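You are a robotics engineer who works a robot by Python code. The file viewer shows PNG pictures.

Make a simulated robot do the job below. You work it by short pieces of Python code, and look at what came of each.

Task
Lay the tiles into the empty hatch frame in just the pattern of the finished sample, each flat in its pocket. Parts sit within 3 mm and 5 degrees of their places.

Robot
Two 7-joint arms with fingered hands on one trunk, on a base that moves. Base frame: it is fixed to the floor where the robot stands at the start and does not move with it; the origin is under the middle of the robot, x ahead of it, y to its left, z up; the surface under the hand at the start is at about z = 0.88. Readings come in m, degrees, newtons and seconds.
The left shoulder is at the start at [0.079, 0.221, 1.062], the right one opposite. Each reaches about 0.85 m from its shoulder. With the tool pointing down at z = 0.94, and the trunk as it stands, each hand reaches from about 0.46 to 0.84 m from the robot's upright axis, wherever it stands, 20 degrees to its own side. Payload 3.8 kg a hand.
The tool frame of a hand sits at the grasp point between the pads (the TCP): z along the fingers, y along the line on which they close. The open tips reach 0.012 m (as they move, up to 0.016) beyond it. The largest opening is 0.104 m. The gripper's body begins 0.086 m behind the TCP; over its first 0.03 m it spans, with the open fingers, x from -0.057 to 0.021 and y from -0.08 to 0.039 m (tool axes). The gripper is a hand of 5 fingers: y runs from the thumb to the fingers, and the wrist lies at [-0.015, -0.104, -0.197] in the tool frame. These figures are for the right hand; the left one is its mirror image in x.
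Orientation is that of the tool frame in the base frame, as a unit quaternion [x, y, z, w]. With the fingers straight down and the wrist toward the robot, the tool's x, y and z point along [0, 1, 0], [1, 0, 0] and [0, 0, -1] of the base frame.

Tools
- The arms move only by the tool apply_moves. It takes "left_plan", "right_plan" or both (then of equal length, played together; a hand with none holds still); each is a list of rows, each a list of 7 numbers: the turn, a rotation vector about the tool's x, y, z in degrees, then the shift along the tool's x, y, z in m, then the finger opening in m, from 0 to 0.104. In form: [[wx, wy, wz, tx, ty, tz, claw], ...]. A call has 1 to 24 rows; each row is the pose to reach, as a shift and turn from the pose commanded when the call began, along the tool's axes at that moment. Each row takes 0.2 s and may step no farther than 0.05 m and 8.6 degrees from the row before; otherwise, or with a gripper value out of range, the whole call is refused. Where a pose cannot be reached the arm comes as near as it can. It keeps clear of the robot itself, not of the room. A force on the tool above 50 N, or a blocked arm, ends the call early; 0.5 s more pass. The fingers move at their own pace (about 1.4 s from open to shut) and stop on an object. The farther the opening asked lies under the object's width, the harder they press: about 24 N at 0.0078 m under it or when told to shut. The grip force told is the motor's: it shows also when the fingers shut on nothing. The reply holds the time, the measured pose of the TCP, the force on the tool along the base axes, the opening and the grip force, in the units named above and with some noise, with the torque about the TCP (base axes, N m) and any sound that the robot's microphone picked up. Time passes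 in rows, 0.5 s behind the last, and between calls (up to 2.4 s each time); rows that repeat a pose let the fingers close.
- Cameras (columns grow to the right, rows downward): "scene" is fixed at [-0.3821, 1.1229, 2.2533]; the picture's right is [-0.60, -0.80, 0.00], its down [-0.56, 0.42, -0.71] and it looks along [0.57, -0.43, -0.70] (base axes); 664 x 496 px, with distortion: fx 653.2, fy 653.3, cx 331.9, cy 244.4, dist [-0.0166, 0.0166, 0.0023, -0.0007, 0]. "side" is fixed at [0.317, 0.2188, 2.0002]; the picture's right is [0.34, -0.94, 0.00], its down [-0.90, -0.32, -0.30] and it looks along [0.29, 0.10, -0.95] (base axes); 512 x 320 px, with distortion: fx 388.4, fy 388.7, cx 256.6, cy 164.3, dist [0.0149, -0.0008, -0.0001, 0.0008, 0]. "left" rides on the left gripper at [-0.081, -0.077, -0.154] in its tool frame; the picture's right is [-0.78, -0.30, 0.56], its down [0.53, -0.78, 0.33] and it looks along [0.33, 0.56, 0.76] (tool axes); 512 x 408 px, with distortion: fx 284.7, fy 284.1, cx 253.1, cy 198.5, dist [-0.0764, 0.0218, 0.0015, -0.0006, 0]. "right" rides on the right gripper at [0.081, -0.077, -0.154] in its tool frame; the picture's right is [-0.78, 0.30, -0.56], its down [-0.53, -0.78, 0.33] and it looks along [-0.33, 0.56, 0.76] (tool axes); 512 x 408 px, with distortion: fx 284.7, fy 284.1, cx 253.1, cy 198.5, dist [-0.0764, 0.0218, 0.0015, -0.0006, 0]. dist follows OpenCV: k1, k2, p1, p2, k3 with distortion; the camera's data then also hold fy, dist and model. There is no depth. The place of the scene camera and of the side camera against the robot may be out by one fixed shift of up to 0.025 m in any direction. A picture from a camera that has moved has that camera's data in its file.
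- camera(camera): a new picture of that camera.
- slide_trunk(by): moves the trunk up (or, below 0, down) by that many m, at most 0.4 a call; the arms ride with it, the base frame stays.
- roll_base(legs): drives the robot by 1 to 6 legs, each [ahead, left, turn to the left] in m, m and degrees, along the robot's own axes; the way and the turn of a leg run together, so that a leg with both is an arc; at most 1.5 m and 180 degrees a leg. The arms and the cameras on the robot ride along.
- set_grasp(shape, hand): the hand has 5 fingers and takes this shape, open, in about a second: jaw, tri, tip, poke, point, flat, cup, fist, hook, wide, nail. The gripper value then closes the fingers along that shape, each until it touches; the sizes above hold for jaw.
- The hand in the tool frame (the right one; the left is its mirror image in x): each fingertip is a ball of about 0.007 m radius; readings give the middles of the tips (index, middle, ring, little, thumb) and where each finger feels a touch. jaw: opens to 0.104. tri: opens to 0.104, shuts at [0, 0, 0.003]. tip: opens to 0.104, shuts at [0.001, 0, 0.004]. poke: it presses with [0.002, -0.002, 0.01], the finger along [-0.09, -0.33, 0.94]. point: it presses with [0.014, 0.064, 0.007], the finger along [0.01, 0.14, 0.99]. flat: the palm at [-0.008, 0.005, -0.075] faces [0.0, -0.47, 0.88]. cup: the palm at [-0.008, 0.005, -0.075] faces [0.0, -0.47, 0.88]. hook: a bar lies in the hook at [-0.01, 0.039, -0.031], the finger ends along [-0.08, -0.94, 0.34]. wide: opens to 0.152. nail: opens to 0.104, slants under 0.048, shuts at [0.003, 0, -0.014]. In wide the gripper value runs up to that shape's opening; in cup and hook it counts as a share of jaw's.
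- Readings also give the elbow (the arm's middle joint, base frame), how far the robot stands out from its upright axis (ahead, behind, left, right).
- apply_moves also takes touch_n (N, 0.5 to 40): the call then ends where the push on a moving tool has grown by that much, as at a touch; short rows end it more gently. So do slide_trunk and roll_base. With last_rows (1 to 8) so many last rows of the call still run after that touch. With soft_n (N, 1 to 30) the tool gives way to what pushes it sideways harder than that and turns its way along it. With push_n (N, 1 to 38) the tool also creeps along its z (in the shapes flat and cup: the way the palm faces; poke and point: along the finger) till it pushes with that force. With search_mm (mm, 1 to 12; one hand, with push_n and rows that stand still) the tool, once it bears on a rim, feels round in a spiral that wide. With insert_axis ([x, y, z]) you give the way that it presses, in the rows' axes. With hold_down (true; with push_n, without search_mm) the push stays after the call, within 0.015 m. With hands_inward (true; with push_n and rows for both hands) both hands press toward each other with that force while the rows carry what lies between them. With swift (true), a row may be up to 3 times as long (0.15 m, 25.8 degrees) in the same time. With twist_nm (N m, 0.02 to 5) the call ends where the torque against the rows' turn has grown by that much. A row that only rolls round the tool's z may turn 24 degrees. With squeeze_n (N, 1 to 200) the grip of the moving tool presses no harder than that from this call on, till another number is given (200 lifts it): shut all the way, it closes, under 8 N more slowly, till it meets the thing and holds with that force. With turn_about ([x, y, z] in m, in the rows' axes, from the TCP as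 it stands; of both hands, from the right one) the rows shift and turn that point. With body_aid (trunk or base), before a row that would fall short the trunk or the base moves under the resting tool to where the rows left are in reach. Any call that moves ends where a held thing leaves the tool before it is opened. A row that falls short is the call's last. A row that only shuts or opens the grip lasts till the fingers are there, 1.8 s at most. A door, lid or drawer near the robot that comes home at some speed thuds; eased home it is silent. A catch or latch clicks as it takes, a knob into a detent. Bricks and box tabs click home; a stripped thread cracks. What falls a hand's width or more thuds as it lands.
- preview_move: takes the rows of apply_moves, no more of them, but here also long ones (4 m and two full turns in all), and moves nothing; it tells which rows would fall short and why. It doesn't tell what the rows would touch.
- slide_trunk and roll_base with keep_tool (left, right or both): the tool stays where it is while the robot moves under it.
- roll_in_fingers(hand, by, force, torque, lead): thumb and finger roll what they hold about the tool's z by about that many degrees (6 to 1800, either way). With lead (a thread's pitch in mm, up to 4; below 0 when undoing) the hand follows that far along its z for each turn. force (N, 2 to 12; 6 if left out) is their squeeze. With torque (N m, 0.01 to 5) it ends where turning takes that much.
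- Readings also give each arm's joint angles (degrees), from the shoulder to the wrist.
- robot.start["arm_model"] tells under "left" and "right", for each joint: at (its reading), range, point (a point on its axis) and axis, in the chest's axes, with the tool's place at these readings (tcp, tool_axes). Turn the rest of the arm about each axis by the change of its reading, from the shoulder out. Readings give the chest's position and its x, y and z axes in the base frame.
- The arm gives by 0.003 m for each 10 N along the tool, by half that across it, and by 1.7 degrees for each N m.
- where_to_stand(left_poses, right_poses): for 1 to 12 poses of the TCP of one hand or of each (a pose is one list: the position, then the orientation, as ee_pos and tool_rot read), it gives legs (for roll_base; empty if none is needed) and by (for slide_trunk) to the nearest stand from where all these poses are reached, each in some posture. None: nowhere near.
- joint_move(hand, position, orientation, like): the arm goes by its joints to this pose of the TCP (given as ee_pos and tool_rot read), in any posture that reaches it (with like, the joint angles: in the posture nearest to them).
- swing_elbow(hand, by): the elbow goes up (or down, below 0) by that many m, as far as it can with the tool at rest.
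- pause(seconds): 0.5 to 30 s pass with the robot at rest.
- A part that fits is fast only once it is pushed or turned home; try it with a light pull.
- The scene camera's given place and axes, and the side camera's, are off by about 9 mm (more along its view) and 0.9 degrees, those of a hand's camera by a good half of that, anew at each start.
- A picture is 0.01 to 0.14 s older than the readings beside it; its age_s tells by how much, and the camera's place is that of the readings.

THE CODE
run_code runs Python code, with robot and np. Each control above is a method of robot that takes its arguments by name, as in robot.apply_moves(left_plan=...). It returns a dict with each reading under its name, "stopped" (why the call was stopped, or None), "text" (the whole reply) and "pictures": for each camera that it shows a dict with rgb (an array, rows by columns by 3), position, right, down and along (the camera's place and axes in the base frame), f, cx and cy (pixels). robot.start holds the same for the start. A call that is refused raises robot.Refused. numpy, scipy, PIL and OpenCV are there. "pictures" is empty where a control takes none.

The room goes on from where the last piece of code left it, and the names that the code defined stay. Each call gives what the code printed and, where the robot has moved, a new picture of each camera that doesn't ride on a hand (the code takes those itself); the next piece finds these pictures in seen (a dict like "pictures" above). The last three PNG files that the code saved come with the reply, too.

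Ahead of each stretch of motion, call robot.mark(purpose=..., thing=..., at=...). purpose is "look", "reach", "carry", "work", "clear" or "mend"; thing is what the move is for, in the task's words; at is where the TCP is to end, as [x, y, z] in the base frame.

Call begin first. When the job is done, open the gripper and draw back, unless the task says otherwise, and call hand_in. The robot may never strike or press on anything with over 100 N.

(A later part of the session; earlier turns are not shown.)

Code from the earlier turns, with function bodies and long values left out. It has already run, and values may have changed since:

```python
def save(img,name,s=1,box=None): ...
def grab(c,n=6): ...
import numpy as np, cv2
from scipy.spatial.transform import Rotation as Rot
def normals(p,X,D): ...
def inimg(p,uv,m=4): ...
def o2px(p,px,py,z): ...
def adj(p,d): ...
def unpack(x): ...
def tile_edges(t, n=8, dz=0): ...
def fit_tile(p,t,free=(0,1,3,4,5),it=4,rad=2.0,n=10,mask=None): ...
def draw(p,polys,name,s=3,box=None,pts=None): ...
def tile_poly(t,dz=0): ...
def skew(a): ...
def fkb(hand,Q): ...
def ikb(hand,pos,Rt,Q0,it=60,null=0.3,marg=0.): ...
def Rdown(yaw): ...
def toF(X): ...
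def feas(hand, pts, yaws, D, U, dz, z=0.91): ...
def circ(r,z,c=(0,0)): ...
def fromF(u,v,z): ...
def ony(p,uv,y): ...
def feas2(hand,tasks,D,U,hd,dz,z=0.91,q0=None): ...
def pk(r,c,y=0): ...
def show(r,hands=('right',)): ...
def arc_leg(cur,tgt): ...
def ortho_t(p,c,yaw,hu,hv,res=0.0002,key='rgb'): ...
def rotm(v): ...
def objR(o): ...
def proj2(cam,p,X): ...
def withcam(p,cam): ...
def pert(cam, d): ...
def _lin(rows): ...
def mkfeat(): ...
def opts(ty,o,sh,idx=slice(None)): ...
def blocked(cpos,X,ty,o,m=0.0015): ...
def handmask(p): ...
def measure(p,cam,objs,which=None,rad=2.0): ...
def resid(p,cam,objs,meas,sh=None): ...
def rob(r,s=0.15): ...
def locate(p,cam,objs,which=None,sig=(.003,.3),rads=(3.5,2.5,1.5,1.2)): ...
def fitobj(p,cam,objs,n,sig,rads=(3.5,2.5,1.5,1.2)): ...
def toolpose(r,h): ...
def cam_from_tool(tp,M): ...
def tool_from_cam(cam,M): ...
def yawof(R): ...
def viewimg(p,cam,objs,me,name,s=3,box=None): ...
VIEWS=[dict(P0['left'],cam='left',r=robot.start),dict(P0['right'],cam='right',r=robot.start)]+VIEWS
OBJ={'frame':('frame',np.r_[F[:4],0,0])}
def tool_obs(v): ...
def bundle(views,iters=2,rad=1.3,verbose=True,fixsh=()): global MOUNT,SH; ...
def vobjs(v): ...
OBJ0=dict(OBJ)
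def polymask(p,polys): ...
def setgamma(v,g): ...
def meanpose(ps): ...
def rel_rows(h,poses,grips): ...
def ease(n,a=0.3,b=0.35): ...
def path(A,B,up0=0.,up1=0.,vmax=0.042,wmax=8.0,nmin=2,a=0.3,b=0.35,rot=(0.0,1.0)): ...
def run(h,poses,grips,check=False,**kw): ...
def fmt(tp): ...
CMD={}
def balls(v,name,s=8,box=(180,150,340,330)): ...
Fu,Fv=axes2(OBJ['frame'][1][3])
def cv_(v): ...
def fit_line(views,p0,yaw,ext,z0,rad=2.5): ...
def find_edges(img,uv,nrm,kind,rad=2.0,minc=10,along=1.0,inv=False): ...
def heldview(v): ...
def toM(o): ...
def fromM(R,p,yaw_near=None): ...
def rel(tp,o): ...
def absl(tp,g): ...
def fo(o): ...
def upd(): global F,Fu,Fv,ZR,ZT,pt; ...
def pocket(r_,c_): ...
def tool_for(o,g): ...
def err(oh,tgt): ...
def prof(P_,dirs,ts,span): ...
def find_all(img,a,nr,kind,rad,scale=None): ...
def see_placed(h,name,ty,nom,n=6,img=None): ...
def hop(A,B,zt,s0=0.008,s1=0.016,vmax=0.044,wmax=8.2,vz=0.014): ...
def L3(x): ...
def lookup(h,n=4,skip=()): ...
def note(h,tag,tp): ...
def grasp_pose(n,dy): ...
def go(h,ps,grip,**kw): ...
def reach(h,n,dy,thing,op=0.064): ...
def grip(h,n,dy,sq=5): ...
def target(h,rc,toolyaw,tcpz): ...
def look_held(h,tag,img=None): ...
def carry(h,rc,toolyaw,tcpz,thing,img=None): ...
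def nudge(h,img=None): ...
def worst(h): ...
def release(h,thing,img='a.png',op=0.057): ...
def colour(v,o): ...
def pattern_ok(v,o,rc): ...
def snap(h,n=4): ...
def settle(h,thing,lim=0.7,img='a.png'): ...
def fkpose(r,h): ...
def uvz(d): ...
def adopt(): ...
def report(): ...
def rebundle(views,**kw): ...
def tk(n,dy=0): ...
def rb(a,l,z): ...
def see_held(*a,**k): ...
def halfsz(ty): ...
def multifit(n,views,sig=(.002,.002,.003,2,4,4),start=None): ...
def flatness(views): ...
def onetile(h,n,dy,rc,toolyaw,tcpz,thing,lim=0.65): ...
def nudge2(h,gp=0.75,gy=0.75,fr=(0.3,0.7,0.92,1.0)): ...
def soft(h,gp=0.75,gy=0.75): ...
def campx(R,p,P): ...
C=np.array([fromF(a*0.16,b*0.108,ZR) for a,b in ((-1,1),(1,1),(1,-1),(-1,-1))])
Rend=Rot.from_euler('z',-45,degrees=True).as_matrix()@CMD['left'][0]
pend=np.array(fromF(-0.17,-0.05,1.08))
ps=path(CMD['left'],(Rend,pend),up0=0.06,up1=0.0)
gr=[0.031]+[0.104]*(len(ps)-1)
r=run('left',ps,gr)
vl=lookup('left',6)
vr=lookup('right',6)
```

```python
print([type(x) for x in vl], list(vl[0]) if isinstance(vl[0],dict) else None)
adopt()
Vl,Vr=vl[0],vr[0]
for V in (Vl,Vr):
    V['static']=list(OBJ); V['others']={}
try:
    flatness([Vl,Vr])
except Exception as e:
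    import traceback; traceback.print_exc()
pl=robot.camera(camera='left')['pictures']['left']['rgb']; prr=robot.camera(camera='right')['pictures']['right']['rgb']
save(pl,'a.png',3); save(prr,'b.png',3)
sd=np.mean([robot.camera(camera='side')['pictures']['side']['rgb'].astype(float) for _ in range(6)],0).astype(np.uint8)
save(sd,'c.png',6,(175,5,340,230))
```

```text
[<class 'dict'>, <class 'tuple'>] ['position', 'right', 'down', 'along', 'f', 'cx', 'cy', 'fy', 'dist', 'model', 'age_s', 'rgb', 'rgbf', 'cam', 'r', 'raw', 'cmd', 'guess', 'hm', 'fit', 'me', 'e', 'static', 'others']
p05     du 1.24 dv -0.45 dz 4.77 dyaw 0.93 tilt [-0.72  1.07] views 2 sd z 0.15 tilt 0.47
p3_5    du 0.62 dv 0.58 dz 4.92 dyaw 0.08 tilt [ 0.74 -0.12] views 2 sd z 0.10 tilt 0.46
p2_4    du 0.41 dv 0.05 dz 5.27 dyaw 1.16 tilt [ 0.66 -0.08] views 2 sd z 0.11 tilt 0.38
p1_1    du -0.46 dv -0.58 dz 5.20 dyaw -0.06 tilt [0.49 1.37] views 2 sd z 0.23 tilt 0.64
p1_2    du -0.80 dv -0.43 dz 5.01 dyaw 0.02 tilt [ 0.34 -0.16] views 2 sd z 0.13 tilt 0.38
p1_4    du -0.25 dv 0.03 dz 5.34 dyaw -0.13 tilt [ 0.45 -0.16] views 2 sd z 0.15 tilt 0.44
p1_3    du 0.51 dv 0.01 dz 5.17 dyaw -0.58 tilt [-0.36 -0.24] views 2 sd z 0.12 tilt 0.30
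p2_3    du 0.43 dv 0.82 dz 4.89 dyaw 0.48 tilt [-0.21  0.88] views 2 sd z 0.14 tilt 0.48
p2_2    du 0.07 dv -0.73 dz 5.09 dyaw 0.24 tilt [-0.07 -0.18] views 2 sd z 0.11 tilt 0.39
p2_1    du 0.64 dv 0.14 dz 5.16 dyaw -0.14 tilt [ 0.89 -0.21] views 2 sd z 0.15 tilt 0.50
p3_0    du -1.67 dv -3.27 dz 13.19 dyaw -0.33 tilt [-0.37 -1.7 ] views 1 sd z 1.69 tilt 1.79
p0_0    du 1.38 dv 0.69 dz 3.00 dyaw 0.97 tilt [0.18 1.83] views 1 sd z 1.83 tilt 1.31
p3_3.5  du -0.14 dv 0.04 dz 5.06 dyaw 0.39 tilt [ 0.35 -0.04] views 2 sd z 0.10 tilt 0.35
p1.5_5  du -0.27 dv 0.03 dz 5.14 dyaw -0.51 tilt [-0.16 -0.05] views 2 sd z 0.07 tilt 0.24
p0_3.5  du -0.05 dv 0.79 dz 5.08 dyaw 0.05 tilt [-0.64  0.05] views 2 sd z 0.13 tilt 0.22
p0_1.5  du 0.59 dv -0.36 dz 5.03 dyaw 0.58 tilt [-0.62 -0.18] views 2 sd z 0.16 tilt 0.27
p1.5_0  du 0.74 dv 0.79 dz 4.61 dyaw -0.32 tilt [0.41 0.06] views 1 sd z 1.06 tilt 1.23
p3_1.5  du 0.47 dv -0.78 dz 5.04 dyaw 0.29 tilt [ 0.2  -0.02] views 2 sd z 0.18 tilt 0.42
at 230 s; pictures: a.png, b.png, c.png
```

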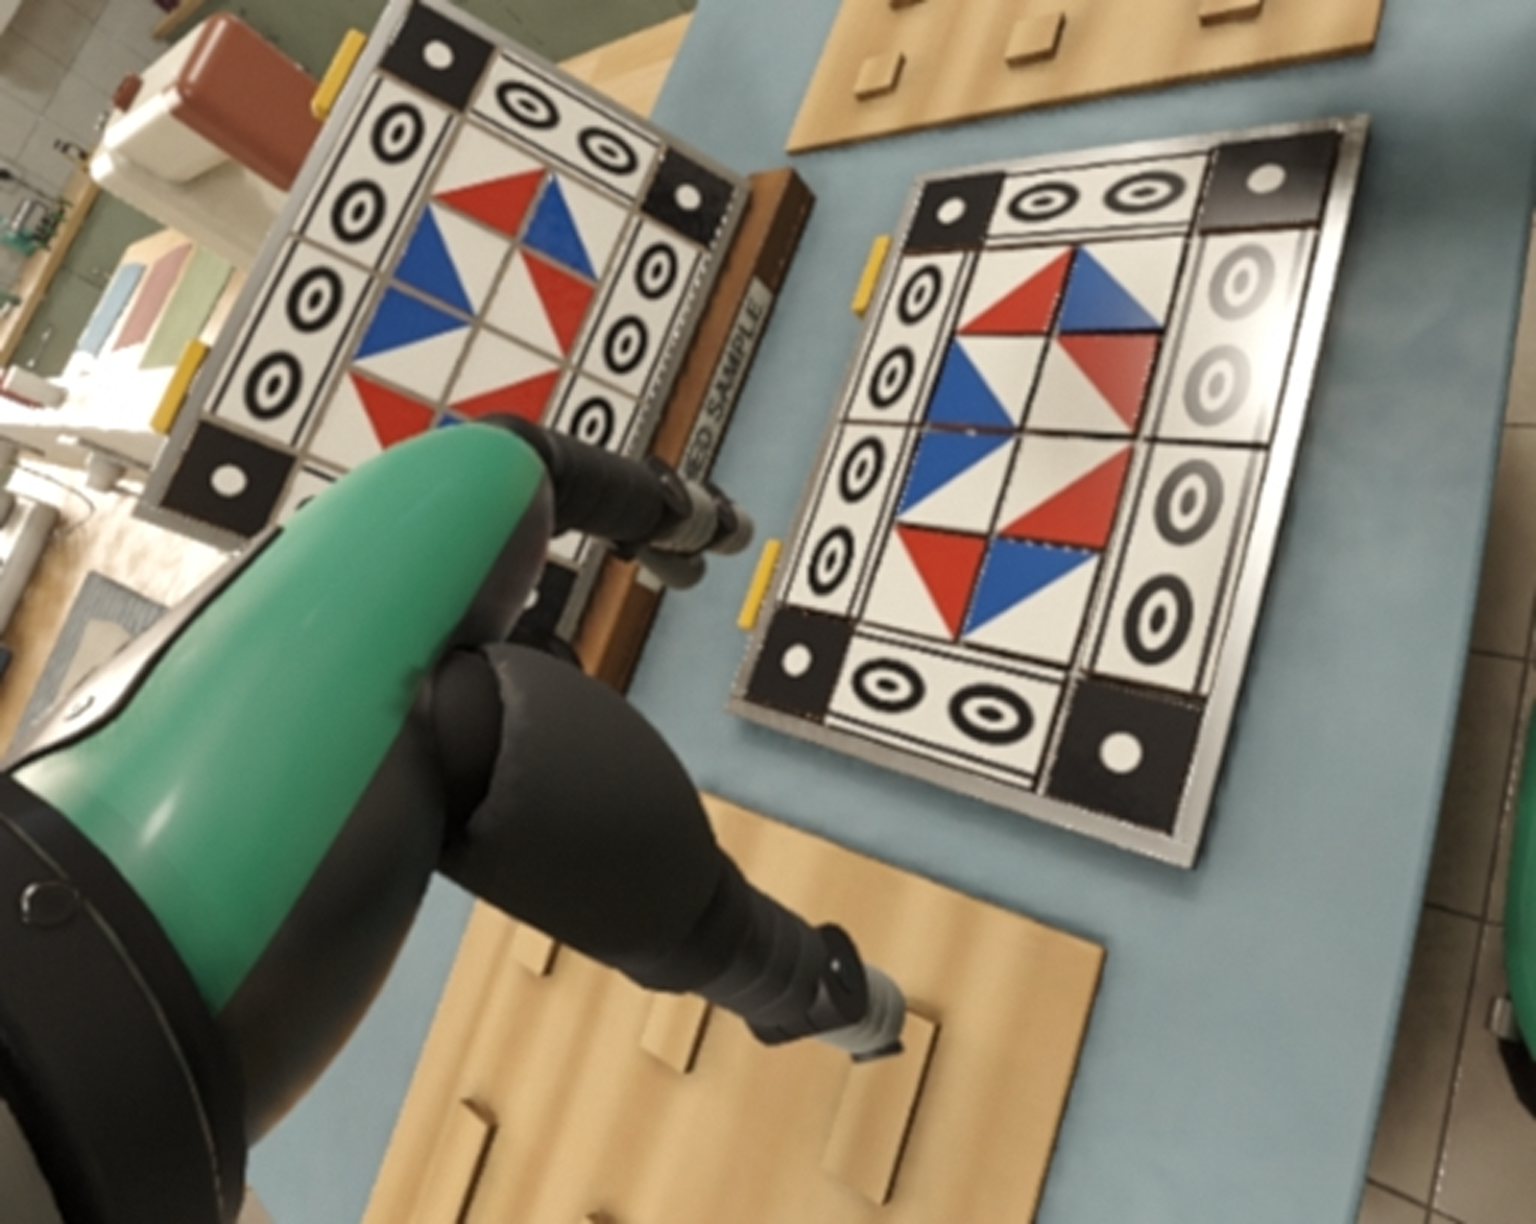

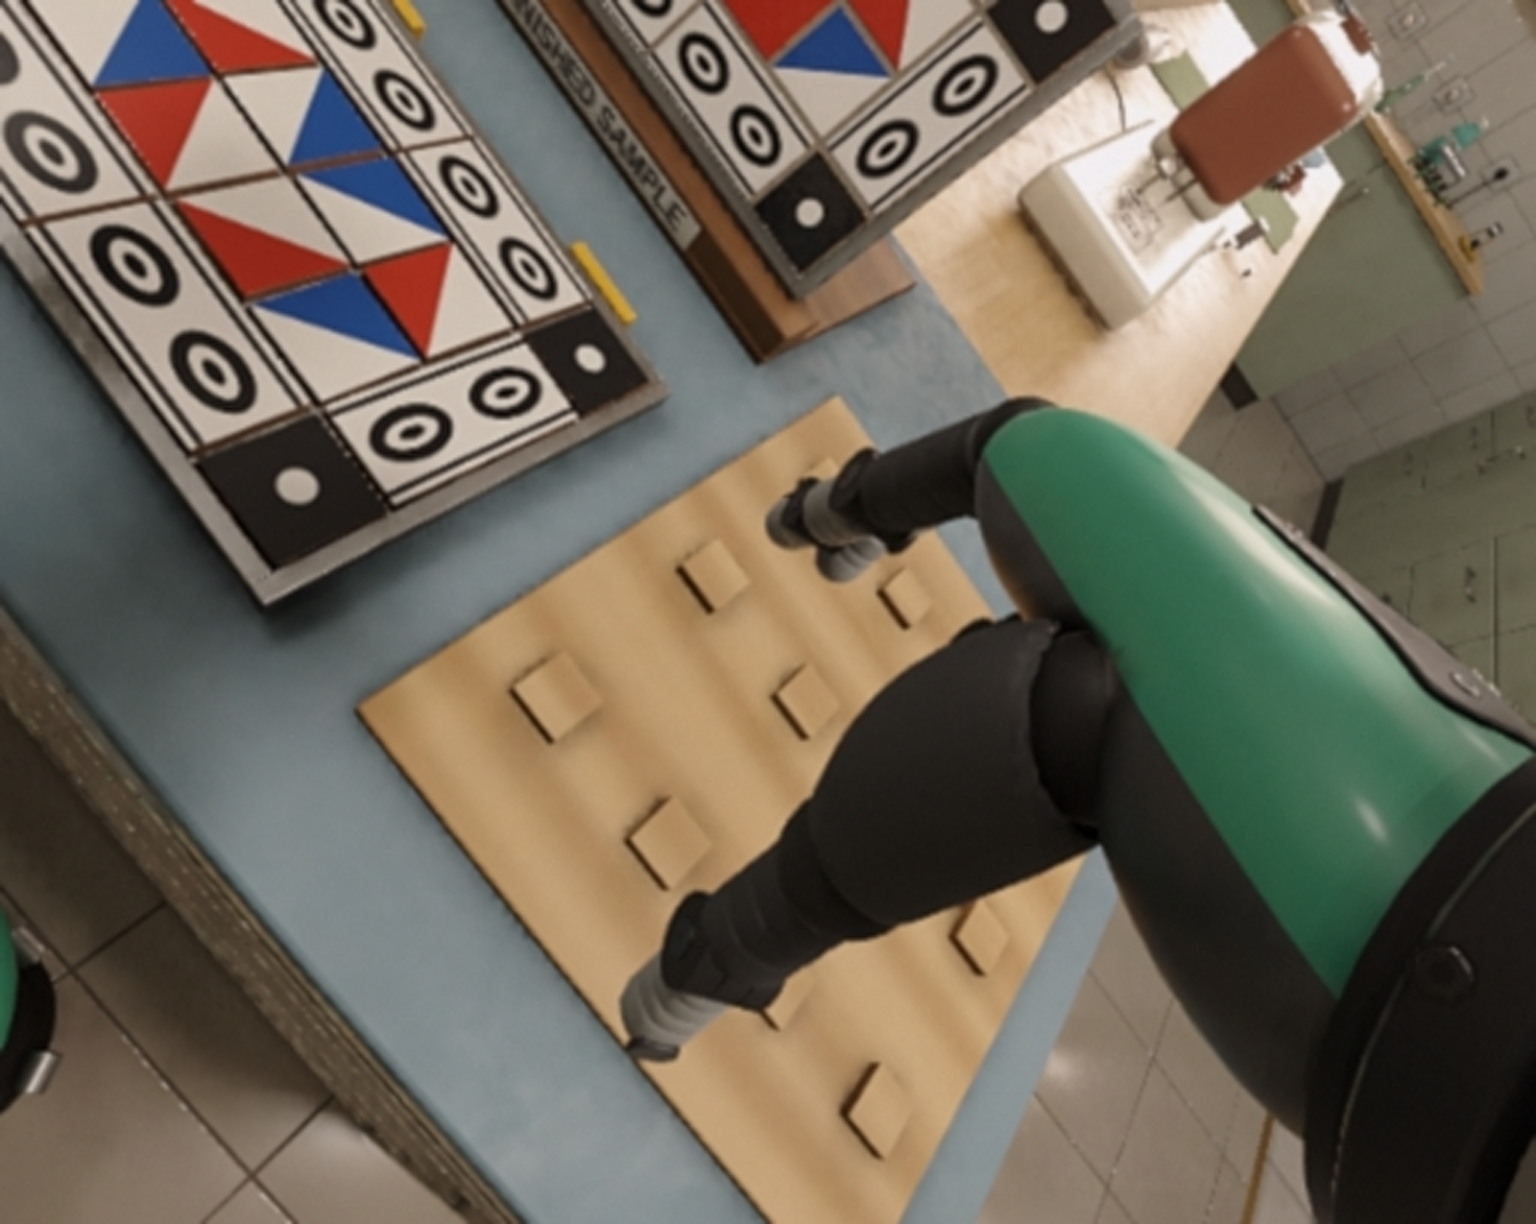

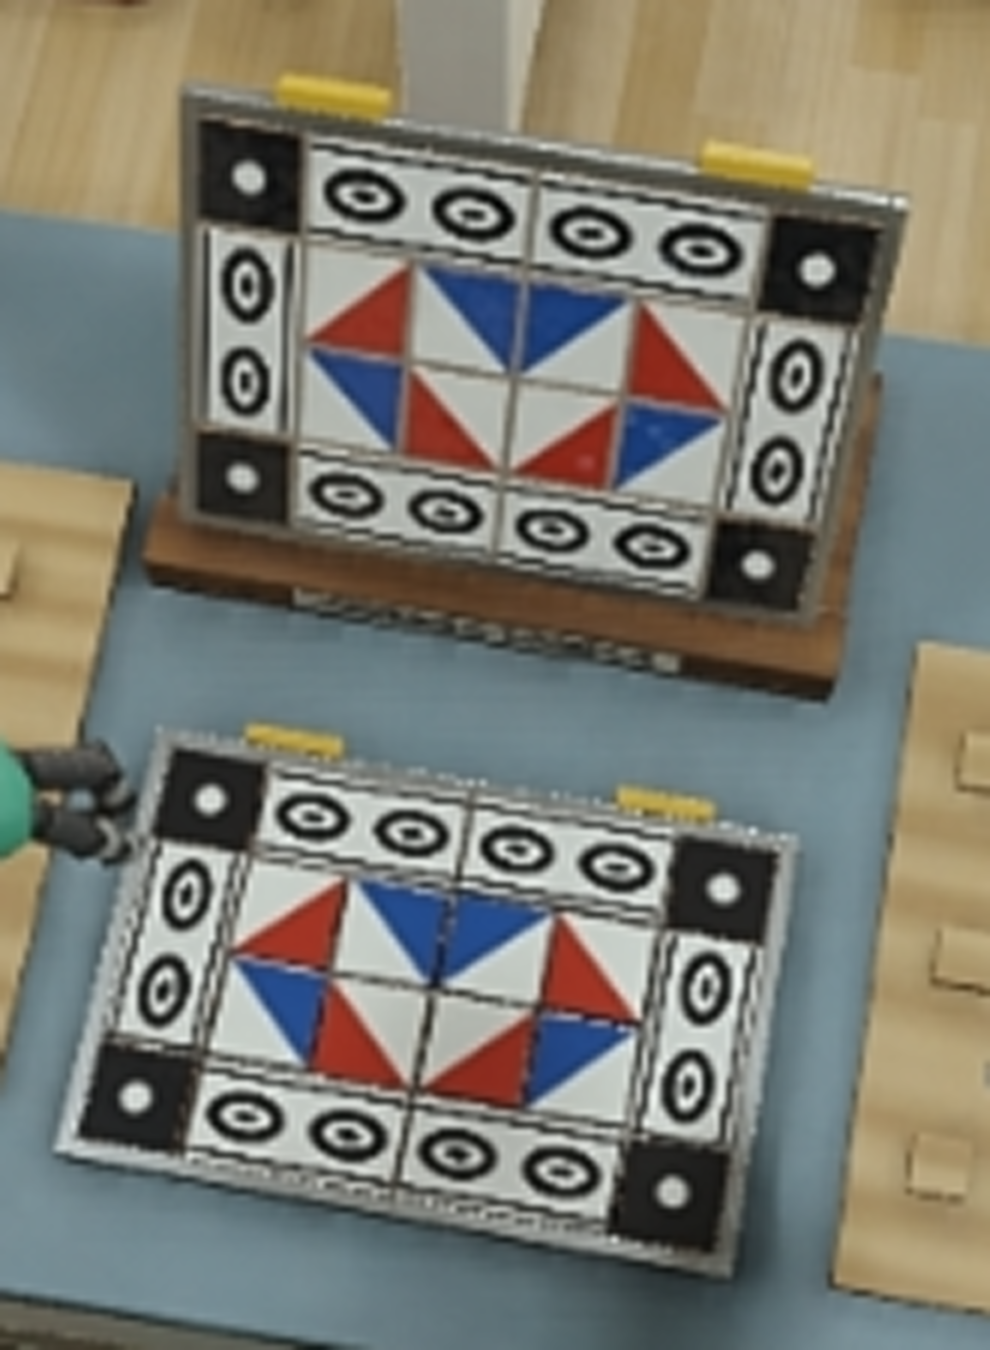

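```python
vs=[Vl]+VIEWS[-8:]
print([ (x['cam'], np.round(toF(x['fit'][1]) if isinstance(x['fit'],tuple) else toF(x['fit']['position']),2).tolist()) for x in vs])
for V in vs[1:]:
    V['static']=sorted(set(V['static'])|{k for k in V['others'] if k.startswith('p')}); V['others']={k:o for k,o in V['others'].items() if not k.startswith('p')}
flatness(vs)
pl=np.mean([robot.camera(camera='left')['pictures']['left']['rgb'].astype(float) for _ in range(8)],0).astype(np.uint8)
save(pl,'a.png',7,(235,175,425,300))
```

```text
[('left', [-0.17, -0.16]), ('left', [0.02, -0.0]), ('left', [0.03, 0.0]), ('left', [-0.36, 0.0]), ('left', [-0.21, -0.08]), ('left', [-0.21, -0.08]), ('left', [-0.35, -0.11]), ('left', [0.03, -0.15]), ('left', [0.03, -0.15])]
p05     du 0.67 dv -0.43 dz 5.01 dyaw 0.35 tilt [-0.66  0.6 ] views 6 sd z 0.14 tilt 0.26
p3_5    du 0.14 dv 0.29 dz 5.46 dyaw -0.12 tilt [-0.64  1.16] views 5 sd z 0.09 tilt 0.32
p2_4    du 0.47 dv 0.23 dz 4.87 dyaw 1.10 tilt [ 0.03 -0.22] views 5 sd z 0.06 tilt 0.15
p1_1    du -0.37 dv -0.32 dz 4.87 dyaw -0.06 tilt [0.17 1.13] views 5 sd z 0.17 tilt 0.44
p1_2    du -0.62 dv -0.53 dz 5.05 dyaw -0.05 tilt [ 0.08 -0.  ] views 7 sd z 0.06 tilt 0.19
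p1_4    du -0.65 dv 0.35 dz 5.13 dyaw 0.03 tilt [-0.48  0.01] views 7 sd z 0.06 tilt 0.14
p1_3    du 0.49 dv 0.03 dz 5.08 dyaw -0.74 tilt [-0.06  0.1 ] views 7 sd z 0.04 tilt 0.13
p2_3    du 0.41 dv 0.71 dz 5.02 dyaw 0.37 tilt [0.09 0.24] views 7 sd z 0.05 tilt 0.18
p2_2    du 0.01 dv -0.55 dz 5.05 dyaw 0.24 tilt [ 0.22 -0.04] views 7 sd z 0.05 tilt 0.20
p2_1    du 0.67 dv 0.22 dz 5.02 dyaw -0.03 tilt [ 0.39 -0.51] views 3 sd z 0.19 tilt 0.38
p3_0    du -0.81 dv -0.86 dz 5.65 dyaw -0.70 tilt [-1.42 -3.21] views 5 sd z 0.14 tilt 0.41
p0_0    du 1.18 dv -0.78 dz 4.77 dyaw 0.01 tilt [0.14 0.19] views 5 sd z 0.25 tilt 0.71
p3_3.5  du -0.11 dv 0.03 dz 5.15 dyaw 0.40 tilt [ 0.15 -0.01] views 5 sd z 0.04 tilt 0.09
p1.5_5  du -0.29 dv -0.03 dz 5.22 dyaw -0.48 tilt [-0.    0.02] views 5 sd z 0.04 tilt 0.08
p0_3.5  du 0.00 dv 0.70 dz 5.15 dyaw -0.02 tilt [-0.2 -0. ] views 7 sd z 0.04 tilt 0.07
p0_1.5  du 0.66 dv -0.34 dz 5.02 dyaw 0.61 tilt [-0.27 -0.06] views 4 sd z 0.06 tilt 0.11
p1.5_0  du 0.71 dv 0.65 dz 4.86 dyaw -0.31 tilt [ 0.43 -0.1 ] views 2 sd z 0.16 tilt 0.23
p3_1.5  du 0.50 dv -0.76 dz 5.09 dyaw 0.32 tilt [ 0.05 -0.04] views 2 sd z 0.15 tilt 0.30
at 230 s; pictures: a.png
```

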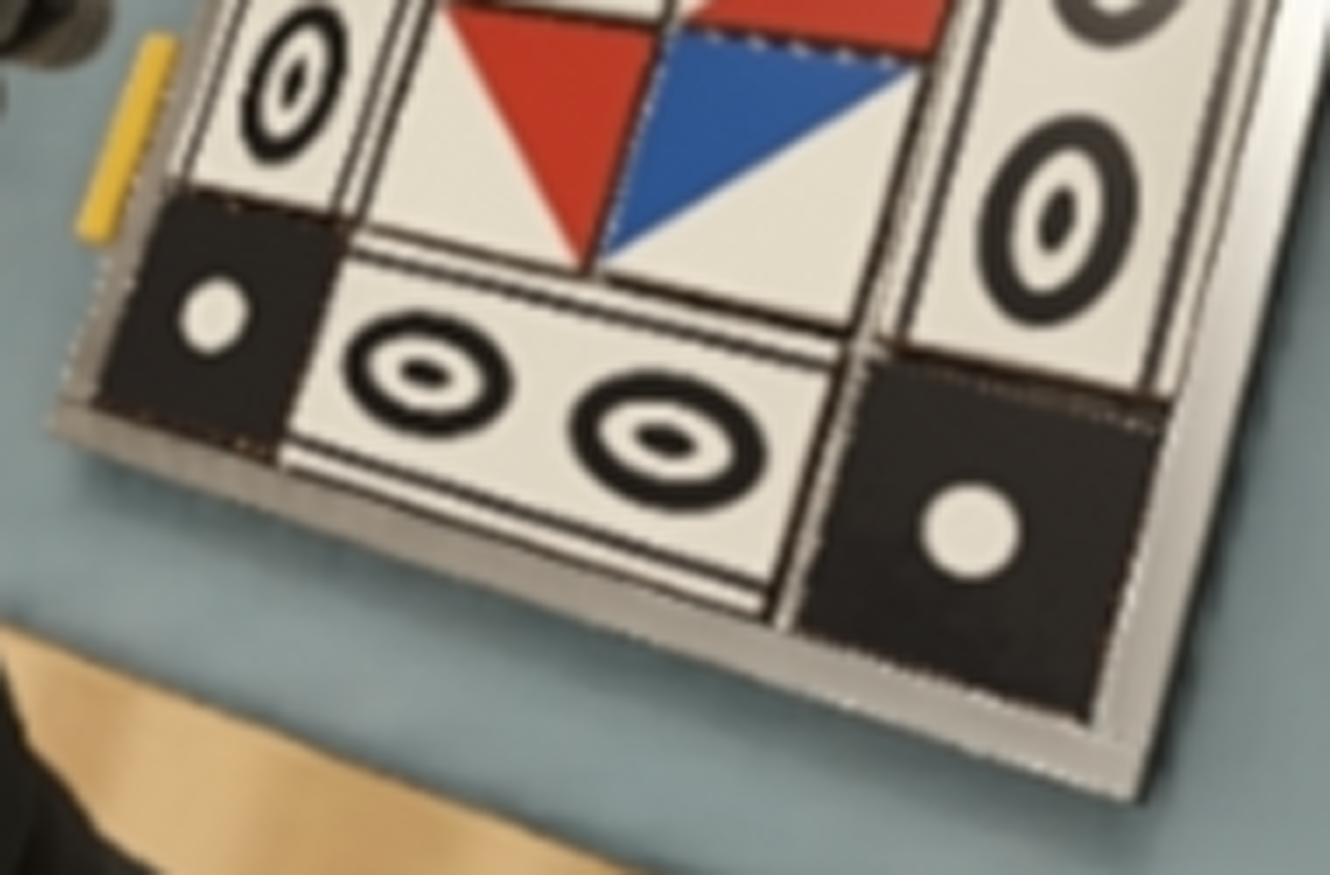

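```python
import types
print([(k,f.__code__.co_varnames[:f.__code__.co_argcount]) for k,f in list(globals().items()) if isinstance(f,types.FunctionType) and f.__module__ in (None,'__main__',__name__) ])
print(Vl['fit'], Vl['dist'], Vl['f'],Vl['fy'],Vl['cx'],Vl['cy'], Vl['rgbf'].shape)
print([i for i,x in enumerate(VIEWS) if 'p3_0' in x['static'] or 'p3_0' in x['others']], len(VIEWS))
print(OBJ['p3_0'], toF(OBJ['p3_0'][1]), toF(pocket(3,0)))
```

```text
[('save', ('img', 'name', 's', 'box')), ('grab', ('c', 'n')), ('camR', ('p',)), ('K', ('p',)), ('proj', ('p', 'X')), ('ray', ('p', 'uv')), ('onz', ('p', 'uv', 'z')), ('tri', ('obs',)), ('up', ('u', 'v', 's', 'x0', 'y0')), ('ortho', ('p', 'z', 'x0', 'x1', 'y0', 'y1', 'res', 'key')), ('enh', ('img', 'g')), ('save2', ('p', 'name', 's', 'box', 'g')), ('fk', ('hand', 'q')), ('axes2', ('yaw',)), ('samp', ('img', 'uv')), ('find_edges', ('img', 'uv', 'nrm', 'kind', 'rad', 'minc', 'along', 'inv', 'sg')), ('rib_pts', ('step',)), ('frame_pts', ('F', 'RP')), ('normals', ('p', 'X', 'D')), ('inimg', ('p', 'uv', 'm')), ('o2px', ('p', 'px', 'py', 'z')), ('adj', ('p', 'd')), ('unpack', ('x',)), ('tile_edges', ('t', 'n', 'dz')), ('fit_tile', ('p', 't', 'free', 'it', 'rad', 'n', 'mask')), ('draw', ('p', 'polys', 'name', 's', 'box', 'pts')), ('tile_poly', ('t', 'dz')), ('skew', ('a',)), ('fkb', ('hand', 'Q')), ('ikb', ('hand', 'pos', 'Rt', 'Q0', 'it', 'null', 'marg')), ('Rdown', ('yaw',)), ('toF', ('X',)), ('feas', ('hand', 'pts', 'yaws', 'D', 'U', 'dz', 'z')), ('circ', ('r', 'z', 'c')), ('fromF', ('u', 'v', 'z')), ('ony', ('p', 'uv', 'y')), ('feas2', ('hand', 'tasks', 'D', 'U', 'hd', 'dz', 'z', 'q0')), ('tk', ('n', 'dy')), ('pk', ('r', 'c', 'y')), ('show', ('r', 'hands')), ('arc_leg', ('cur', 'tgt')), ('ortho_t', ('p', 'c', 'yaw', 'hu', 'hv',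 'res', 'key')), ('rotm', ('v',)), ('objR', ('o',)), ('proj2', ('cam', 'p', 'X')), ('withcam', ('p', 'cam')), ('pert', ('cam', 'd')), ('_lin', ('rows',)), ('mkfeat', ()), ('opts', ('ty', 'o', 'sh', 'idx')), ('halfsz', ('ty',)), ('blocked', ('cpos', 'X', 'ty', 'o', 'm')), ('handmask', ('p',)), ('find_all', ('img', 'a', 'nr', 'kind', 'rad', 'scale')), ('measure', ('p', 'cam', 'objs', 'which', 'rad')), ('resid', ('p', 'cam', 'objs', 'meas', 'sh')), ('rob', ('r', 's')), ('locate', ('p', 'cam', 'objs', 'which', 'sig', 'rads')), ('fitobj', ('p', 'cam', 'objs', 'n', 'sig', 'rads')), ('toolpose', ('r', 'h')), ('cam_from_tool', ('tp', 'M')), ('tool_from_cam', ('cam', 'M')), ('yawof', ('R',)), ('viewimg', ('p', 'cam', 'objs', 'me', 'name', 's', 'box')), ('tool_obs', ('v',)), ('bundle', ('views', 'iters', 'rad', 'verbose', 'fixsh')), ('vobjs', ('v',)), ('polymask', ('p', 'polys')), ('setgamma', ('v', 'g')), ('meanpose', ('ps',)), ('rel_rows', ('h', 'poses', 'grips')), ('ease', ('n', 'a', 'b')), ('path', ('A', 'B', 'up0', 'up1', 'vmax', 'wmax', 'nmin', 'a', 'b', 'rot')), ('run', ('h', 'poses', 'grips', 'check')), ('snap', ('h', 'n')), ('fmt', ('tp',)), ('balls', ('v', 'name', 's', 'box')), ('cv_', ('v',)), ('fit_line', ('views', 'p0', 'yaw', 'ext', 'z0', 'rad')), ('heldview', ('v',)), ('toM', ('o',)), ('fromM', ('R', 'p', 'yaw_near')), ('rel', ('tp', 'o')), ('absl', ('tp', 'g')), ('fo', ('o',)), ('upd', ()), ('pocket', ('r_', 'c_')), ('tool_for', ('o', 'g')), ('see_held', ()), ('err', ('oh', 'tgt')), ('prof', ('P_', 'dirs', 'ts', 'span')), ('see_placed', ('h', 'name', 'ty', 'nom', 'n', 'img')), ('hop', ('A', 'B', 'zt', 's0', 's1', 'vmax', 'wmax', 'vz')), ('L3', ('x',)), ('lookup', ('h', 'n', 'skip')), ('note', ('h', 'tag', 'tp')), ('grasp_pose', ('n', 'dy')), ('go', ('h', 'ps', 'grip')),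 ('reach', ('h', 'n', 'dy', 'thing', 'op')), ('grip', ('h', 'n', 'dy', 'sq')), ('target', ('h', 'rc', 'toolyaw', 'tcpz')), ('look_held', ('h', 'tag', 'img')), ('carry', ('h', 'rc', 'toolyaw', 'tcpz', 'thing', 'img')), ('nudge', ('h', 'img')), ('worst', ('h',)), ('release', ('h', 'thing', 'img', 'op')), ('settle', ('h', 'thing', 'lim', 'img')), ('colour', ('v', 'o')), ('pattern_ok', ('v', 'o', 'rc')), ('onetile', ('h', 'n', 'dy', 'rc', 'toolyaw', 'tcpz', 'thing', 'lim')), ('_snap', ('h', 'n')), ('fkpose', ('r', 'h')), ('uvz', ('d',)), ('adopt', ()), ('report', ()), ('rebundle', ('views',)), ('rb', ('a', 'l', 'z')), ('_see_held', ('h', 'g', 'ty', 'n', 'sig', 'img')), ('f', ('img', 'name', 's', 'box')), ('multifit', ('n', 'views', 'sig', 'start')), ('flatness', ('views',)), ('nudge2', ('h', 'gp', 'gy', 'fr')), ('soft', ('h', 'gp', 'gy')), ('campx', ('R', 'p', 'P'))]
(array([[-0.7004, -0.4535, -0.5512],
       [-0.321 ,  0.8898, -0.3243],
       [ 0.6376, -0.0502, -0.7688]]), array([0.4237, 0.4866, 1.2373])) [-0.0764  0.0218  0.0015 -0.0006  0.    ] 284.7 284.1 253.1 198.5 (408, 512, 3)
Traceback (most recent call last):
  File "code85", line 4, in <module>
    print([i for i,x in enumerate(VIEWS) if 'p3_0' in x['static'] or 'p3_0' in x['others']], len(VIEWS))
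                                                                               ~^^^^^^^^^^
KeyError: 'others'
at 230 s; pictures: none, as the robot has not moved
```

```python
import cv2
from scipy import ndimage as ndi
def dot_ray(V,c0):
    res_=0.0002; g=np.arange(-0.014,0.0141,res_); A,B=np.meshgrid(g,g)
    X=c0+A[...,None]*np.r_[Fu[:2],0]+B[...,None]*np.r_[Fv[:2],0]
    uv=proj2(V['fit'],V,X.reshape(-1,3))
    if not((uv[:,0]>2)&(uv[:,0]<509)&(uv[:,1]>2)&(uv[:,1]<405)).all(): return None
    if ((c0-V['fit'][1])@V['fit'][0][:,2])<0.05: return None
    im=V['rgb'].astype(float).mean(2)**2.2
    P=ndi.map_coordinates(im,[uv[:,1],uv[:,0]],order=1).reshape(A.shape)
    rr=np.hypot(A,B); bg=np.median(P[(rr>0.0115)&(rr<0.0135)]); fg=np.median(P[rr<0.003])
    if fg<2.5*bg or np.percentile(P[(rr>0.0115)&(rr<0.0135)],97)>bg+0.3*(fg-bg): return None
    m=P>(bg+fg)/2; lab,_=ndi.label(m); m=lab==lab[len(g)//2,len(g)//2]
    if not m.any() or lab[len(g)//2,len(g)//2]==0: return None
    a,b=A[m].mean(),B[m].mean(); ev=np.linalg.eigvalsh(np.cov(np.c_[A[m],B[m]].T)); rad=2*np.sqrt(ev)
    if rad[0]/rad[1]<0.9: return None
    Xc=c0+a*np.r_[Fu[:2],0]+b*np.r_[Fv[:2],0]; d=Xc-V['fit'][1]
    return V['fit'][1],d/np.linalg.norm(d),(a*1e3,b*1e3,rad*1e3)
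pool=[(i,V) for i,V in enumerate(VIEWS) if 'fit' in V and 'rgb' in V]+[('Vl',Vl),('Vr',Vr)]
DOT={}
for n,rc in (('p3_0',(3,0)),('p0_0',(0,0)),('p05',(0,5)),('p3_5',(3,5))):
    c0=np.array(pocket(*rc))[:3].copy(); c0[2]=ZR+0.0051; obs=[]
    for i,V in pool:
        o=dot_ray(V,c0)
        if o is not None: obs.append((i,o))
    Aq=sum(np.eye(3)-np.outer(o[1],o[1]) for i,o in obs); bq=sum((np.eye(3)-np.outer(o[1],o[1]))@o[0] for i,o in obs)
    X=np.linalg.solve(Aq,bq); d=X-c0
    print(n,'du %.2f dv %.2f top %.2f'%(d[:2]@Fu[:2]*1e3,d[:2]@Fv[:2]*1e3,(X[2]-ZR)*1e3),'views',len(obs),'sd z per 0.15mm %.2f'%(0.15*np.sqrt(np.linalg.inv(Aq)[2,2])))
    if n in('p3_0',):
        for i,o in obs: print('   ',i,'cam',np.round(toF(o[0]),2),round(o[0][2]-ZR,2),'dot at',np.round(o[2][:2],2),np.round(o[2][2],2))
```

```text
p3_0 du -0.57 dv -0.83 top 4.98 views 2 sd z per 0.15mm 0.57
    38 cam [-0.21 -0.16] 0.17 dot at [-0.6  -0.94] [6.85 6.97]
    Vl cam [-0.17 -0.16] 0.34 dot at [-0.62 -0.8 ] [6.89 6.96]
p0_0 du 1.05 dv -0.72 top 4.92 views 2 sd z per 0.15mm 0.52
p05 du 0.71 dv -0.88 top 5.17 views 11 sd z per 0.15mm 0.08
p3_5 du 0.42 dv 0.46 top 5.16 views 8 sd z per 0.15mm 0.09
at 230 s; pictures: none, as the robot has not moved
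```

```python
def dot_ray2(V,c0):
    th=np.linspace(0,2*np.pi,48,endpoint=False); rs=np.arange(0.004,0.0101,0.0001); U=np.r_[Fu[:2],0]; W=np.r_[Fv[:2],0]
    im=(V['rgb'].astype(float).mean(2))**2.2; c=np.array([-0.0006,-0.0008])
    for it in range(3):
        A=c[0]+rs[None]*np.cos(th)[:,None]; B=c[1]+rs[None]*np.sin(th)[:,None]
        uv=proj2(V['fit'],V,(c0+A[...,None]*U+B[...,None]*W).reshape(-1,3))
        P=ndi.map_coordinates(im,[uv[:,1],uv[:,0]],order=1).reshape(A.shape)
        fg=P[:,:8].mean(1); bg=P[:,-8:].mean(1); ok=fg>1.3*bg
        if ok.sum()<44: return None
        rr=rs[0]+((P-bg[:,None])/(fg-bg)[:,None]).clip(0,1).sum(1)*0.0001
        M=np.c_[np.ones(48),np.cos(th),np.sin(th)][ok]; s=np.linalg.lstsq(M,rr[ok],rcond=None)[0]; c=c+s[1:]; e=np.std(M@s-rr[ok])
    if e>0.0002: return None
    d=c0+c[0]*U+c[1]*W-V['fit'][1]; return V['fit'][1],d/np.linalg.norm(d),(c*1e3,s[0]*1e3,e*1e3)
c0=np.array(pocket(3,0))[:3].copy(); c0[2]=ZR+0.0051
obs=[(i,dot_ray2(V,c0)) for i,V in pool if i in('Vl','Vr') or i>=38]; obs=[(i,o) for i,o in obs if o is not None]
for i,o in obs: print(i,'cam',np.round(toF(o[0]),2),round(o[0][2]-ZR,2),np.round(o[2][0],2),'r %.2f e %.2f'%o[2][1:])
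Aq=sum(np.eye(3)-np.outer(o[1],o[1]) for i,o in obs); X=np.linalg.solve(Aq,sum((np.eye(3)-np.outer(o[1],o[1]))@o[0] for i,o in obs)); d=X-c0
print('du %.2f dv %.2f top %.2f sd %.2f'%(d[:2]@Fu[:2]*1e3,d[:2]@Fv[:2]*1e3,(X[2]-ZR)*1e3,0.15*np.sqrt(np.linalg.inv(Aq)[2,2])))
V=VIEWS[-3]; print(np.round(toF(V['fit'][1]),2))
uv=proj2(V['fit'],V,c0[None])[0]; bx=(int(uv[0]-75),int(uv[1]-65),int(uv[0]+90),int(uv[1]+75))
viewimg(V,V['fit'],{'p3_0':OBJ['p3_0']},{},'a.png',8,bx)
```

```text
38 cam [-0.21 -0.16] 0.17 [-0.58 -0.92] r 7.00 e 0.06
56 cam [-0.21 -0.08] 0.18 [-0.46 -0.92] r 7.03 e 0.03
57 cam [-0.21 -0.08] 0.17 [-0.59 -0.88] r 7.05 e 0.04
Vl cam [-0.17 -0.16] 0.34 [-0.62 -0.79] r 6.99 e 0.04
du -0.60 dv -0.89 top 5.20 sd 0.32
[-0.35 -0.11]
Traceback (most recent call last):
  File "code87", line 21, in <module>
    viewimg(V,V['fit'],{'p3_0':OBJ['p3_0']},{},'a.png',8,bx)
    ~~~~~~~^^^^^^^^^^^^^^^^^^^^^^^^^^^^^^^^^^^^^^^^^^^^^^^^^
  File "code7", line 35, in draw
    im=cv2.resize(p['rgb'][box[1]:box[3],box[0]:box[2]],None,fx=s,fy=s,interpolation=cv2.INTER_CUBIC).copy()
       ~~~~~~~~~~^^^^^^^^^^^^^^^^^^^^^^^^^^^^^^^^^^^^^^^^^^^^^^^^^^^^^^^^^^^^^^^^^^^^^^^^^^^^^^^^^^^^
cv2.error: OpenCV(4.12.0) /io/opencv/modules/imgproc/src/resize.cpp:4208: error: (-215:Assertion failed) !ssize.empty() in function 'resize'
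at 230 s; pictures: none, as the robot has not moved
```

```python
V=VIEWS[57]; uv=proj2(V['fit'],V,c0[None])[0]; bx=(int(uv[0]-75),int(uv[1]-65),int(uv[0]+90),int(uv[1]+75))
viewimg(V,V['fit'],{'p3_0':OBJ['p3_0']},{},'a.png',8,bx)
```

```text
at 230 s; pictures: a.png
```

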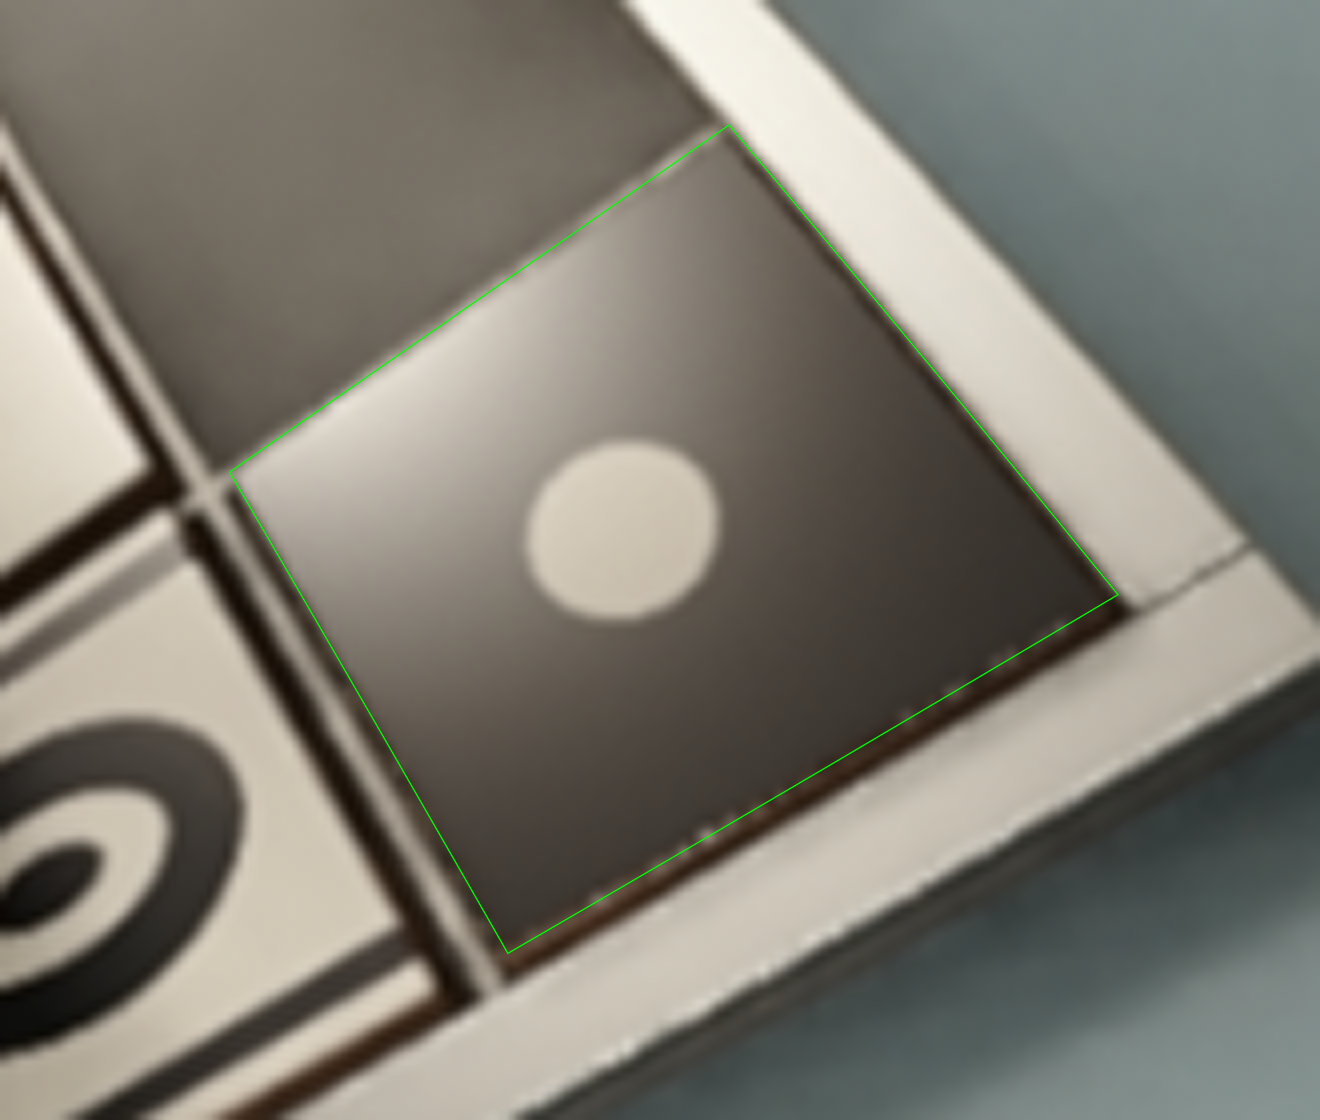

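Request:
hand_in()

```text
Handed in.
```

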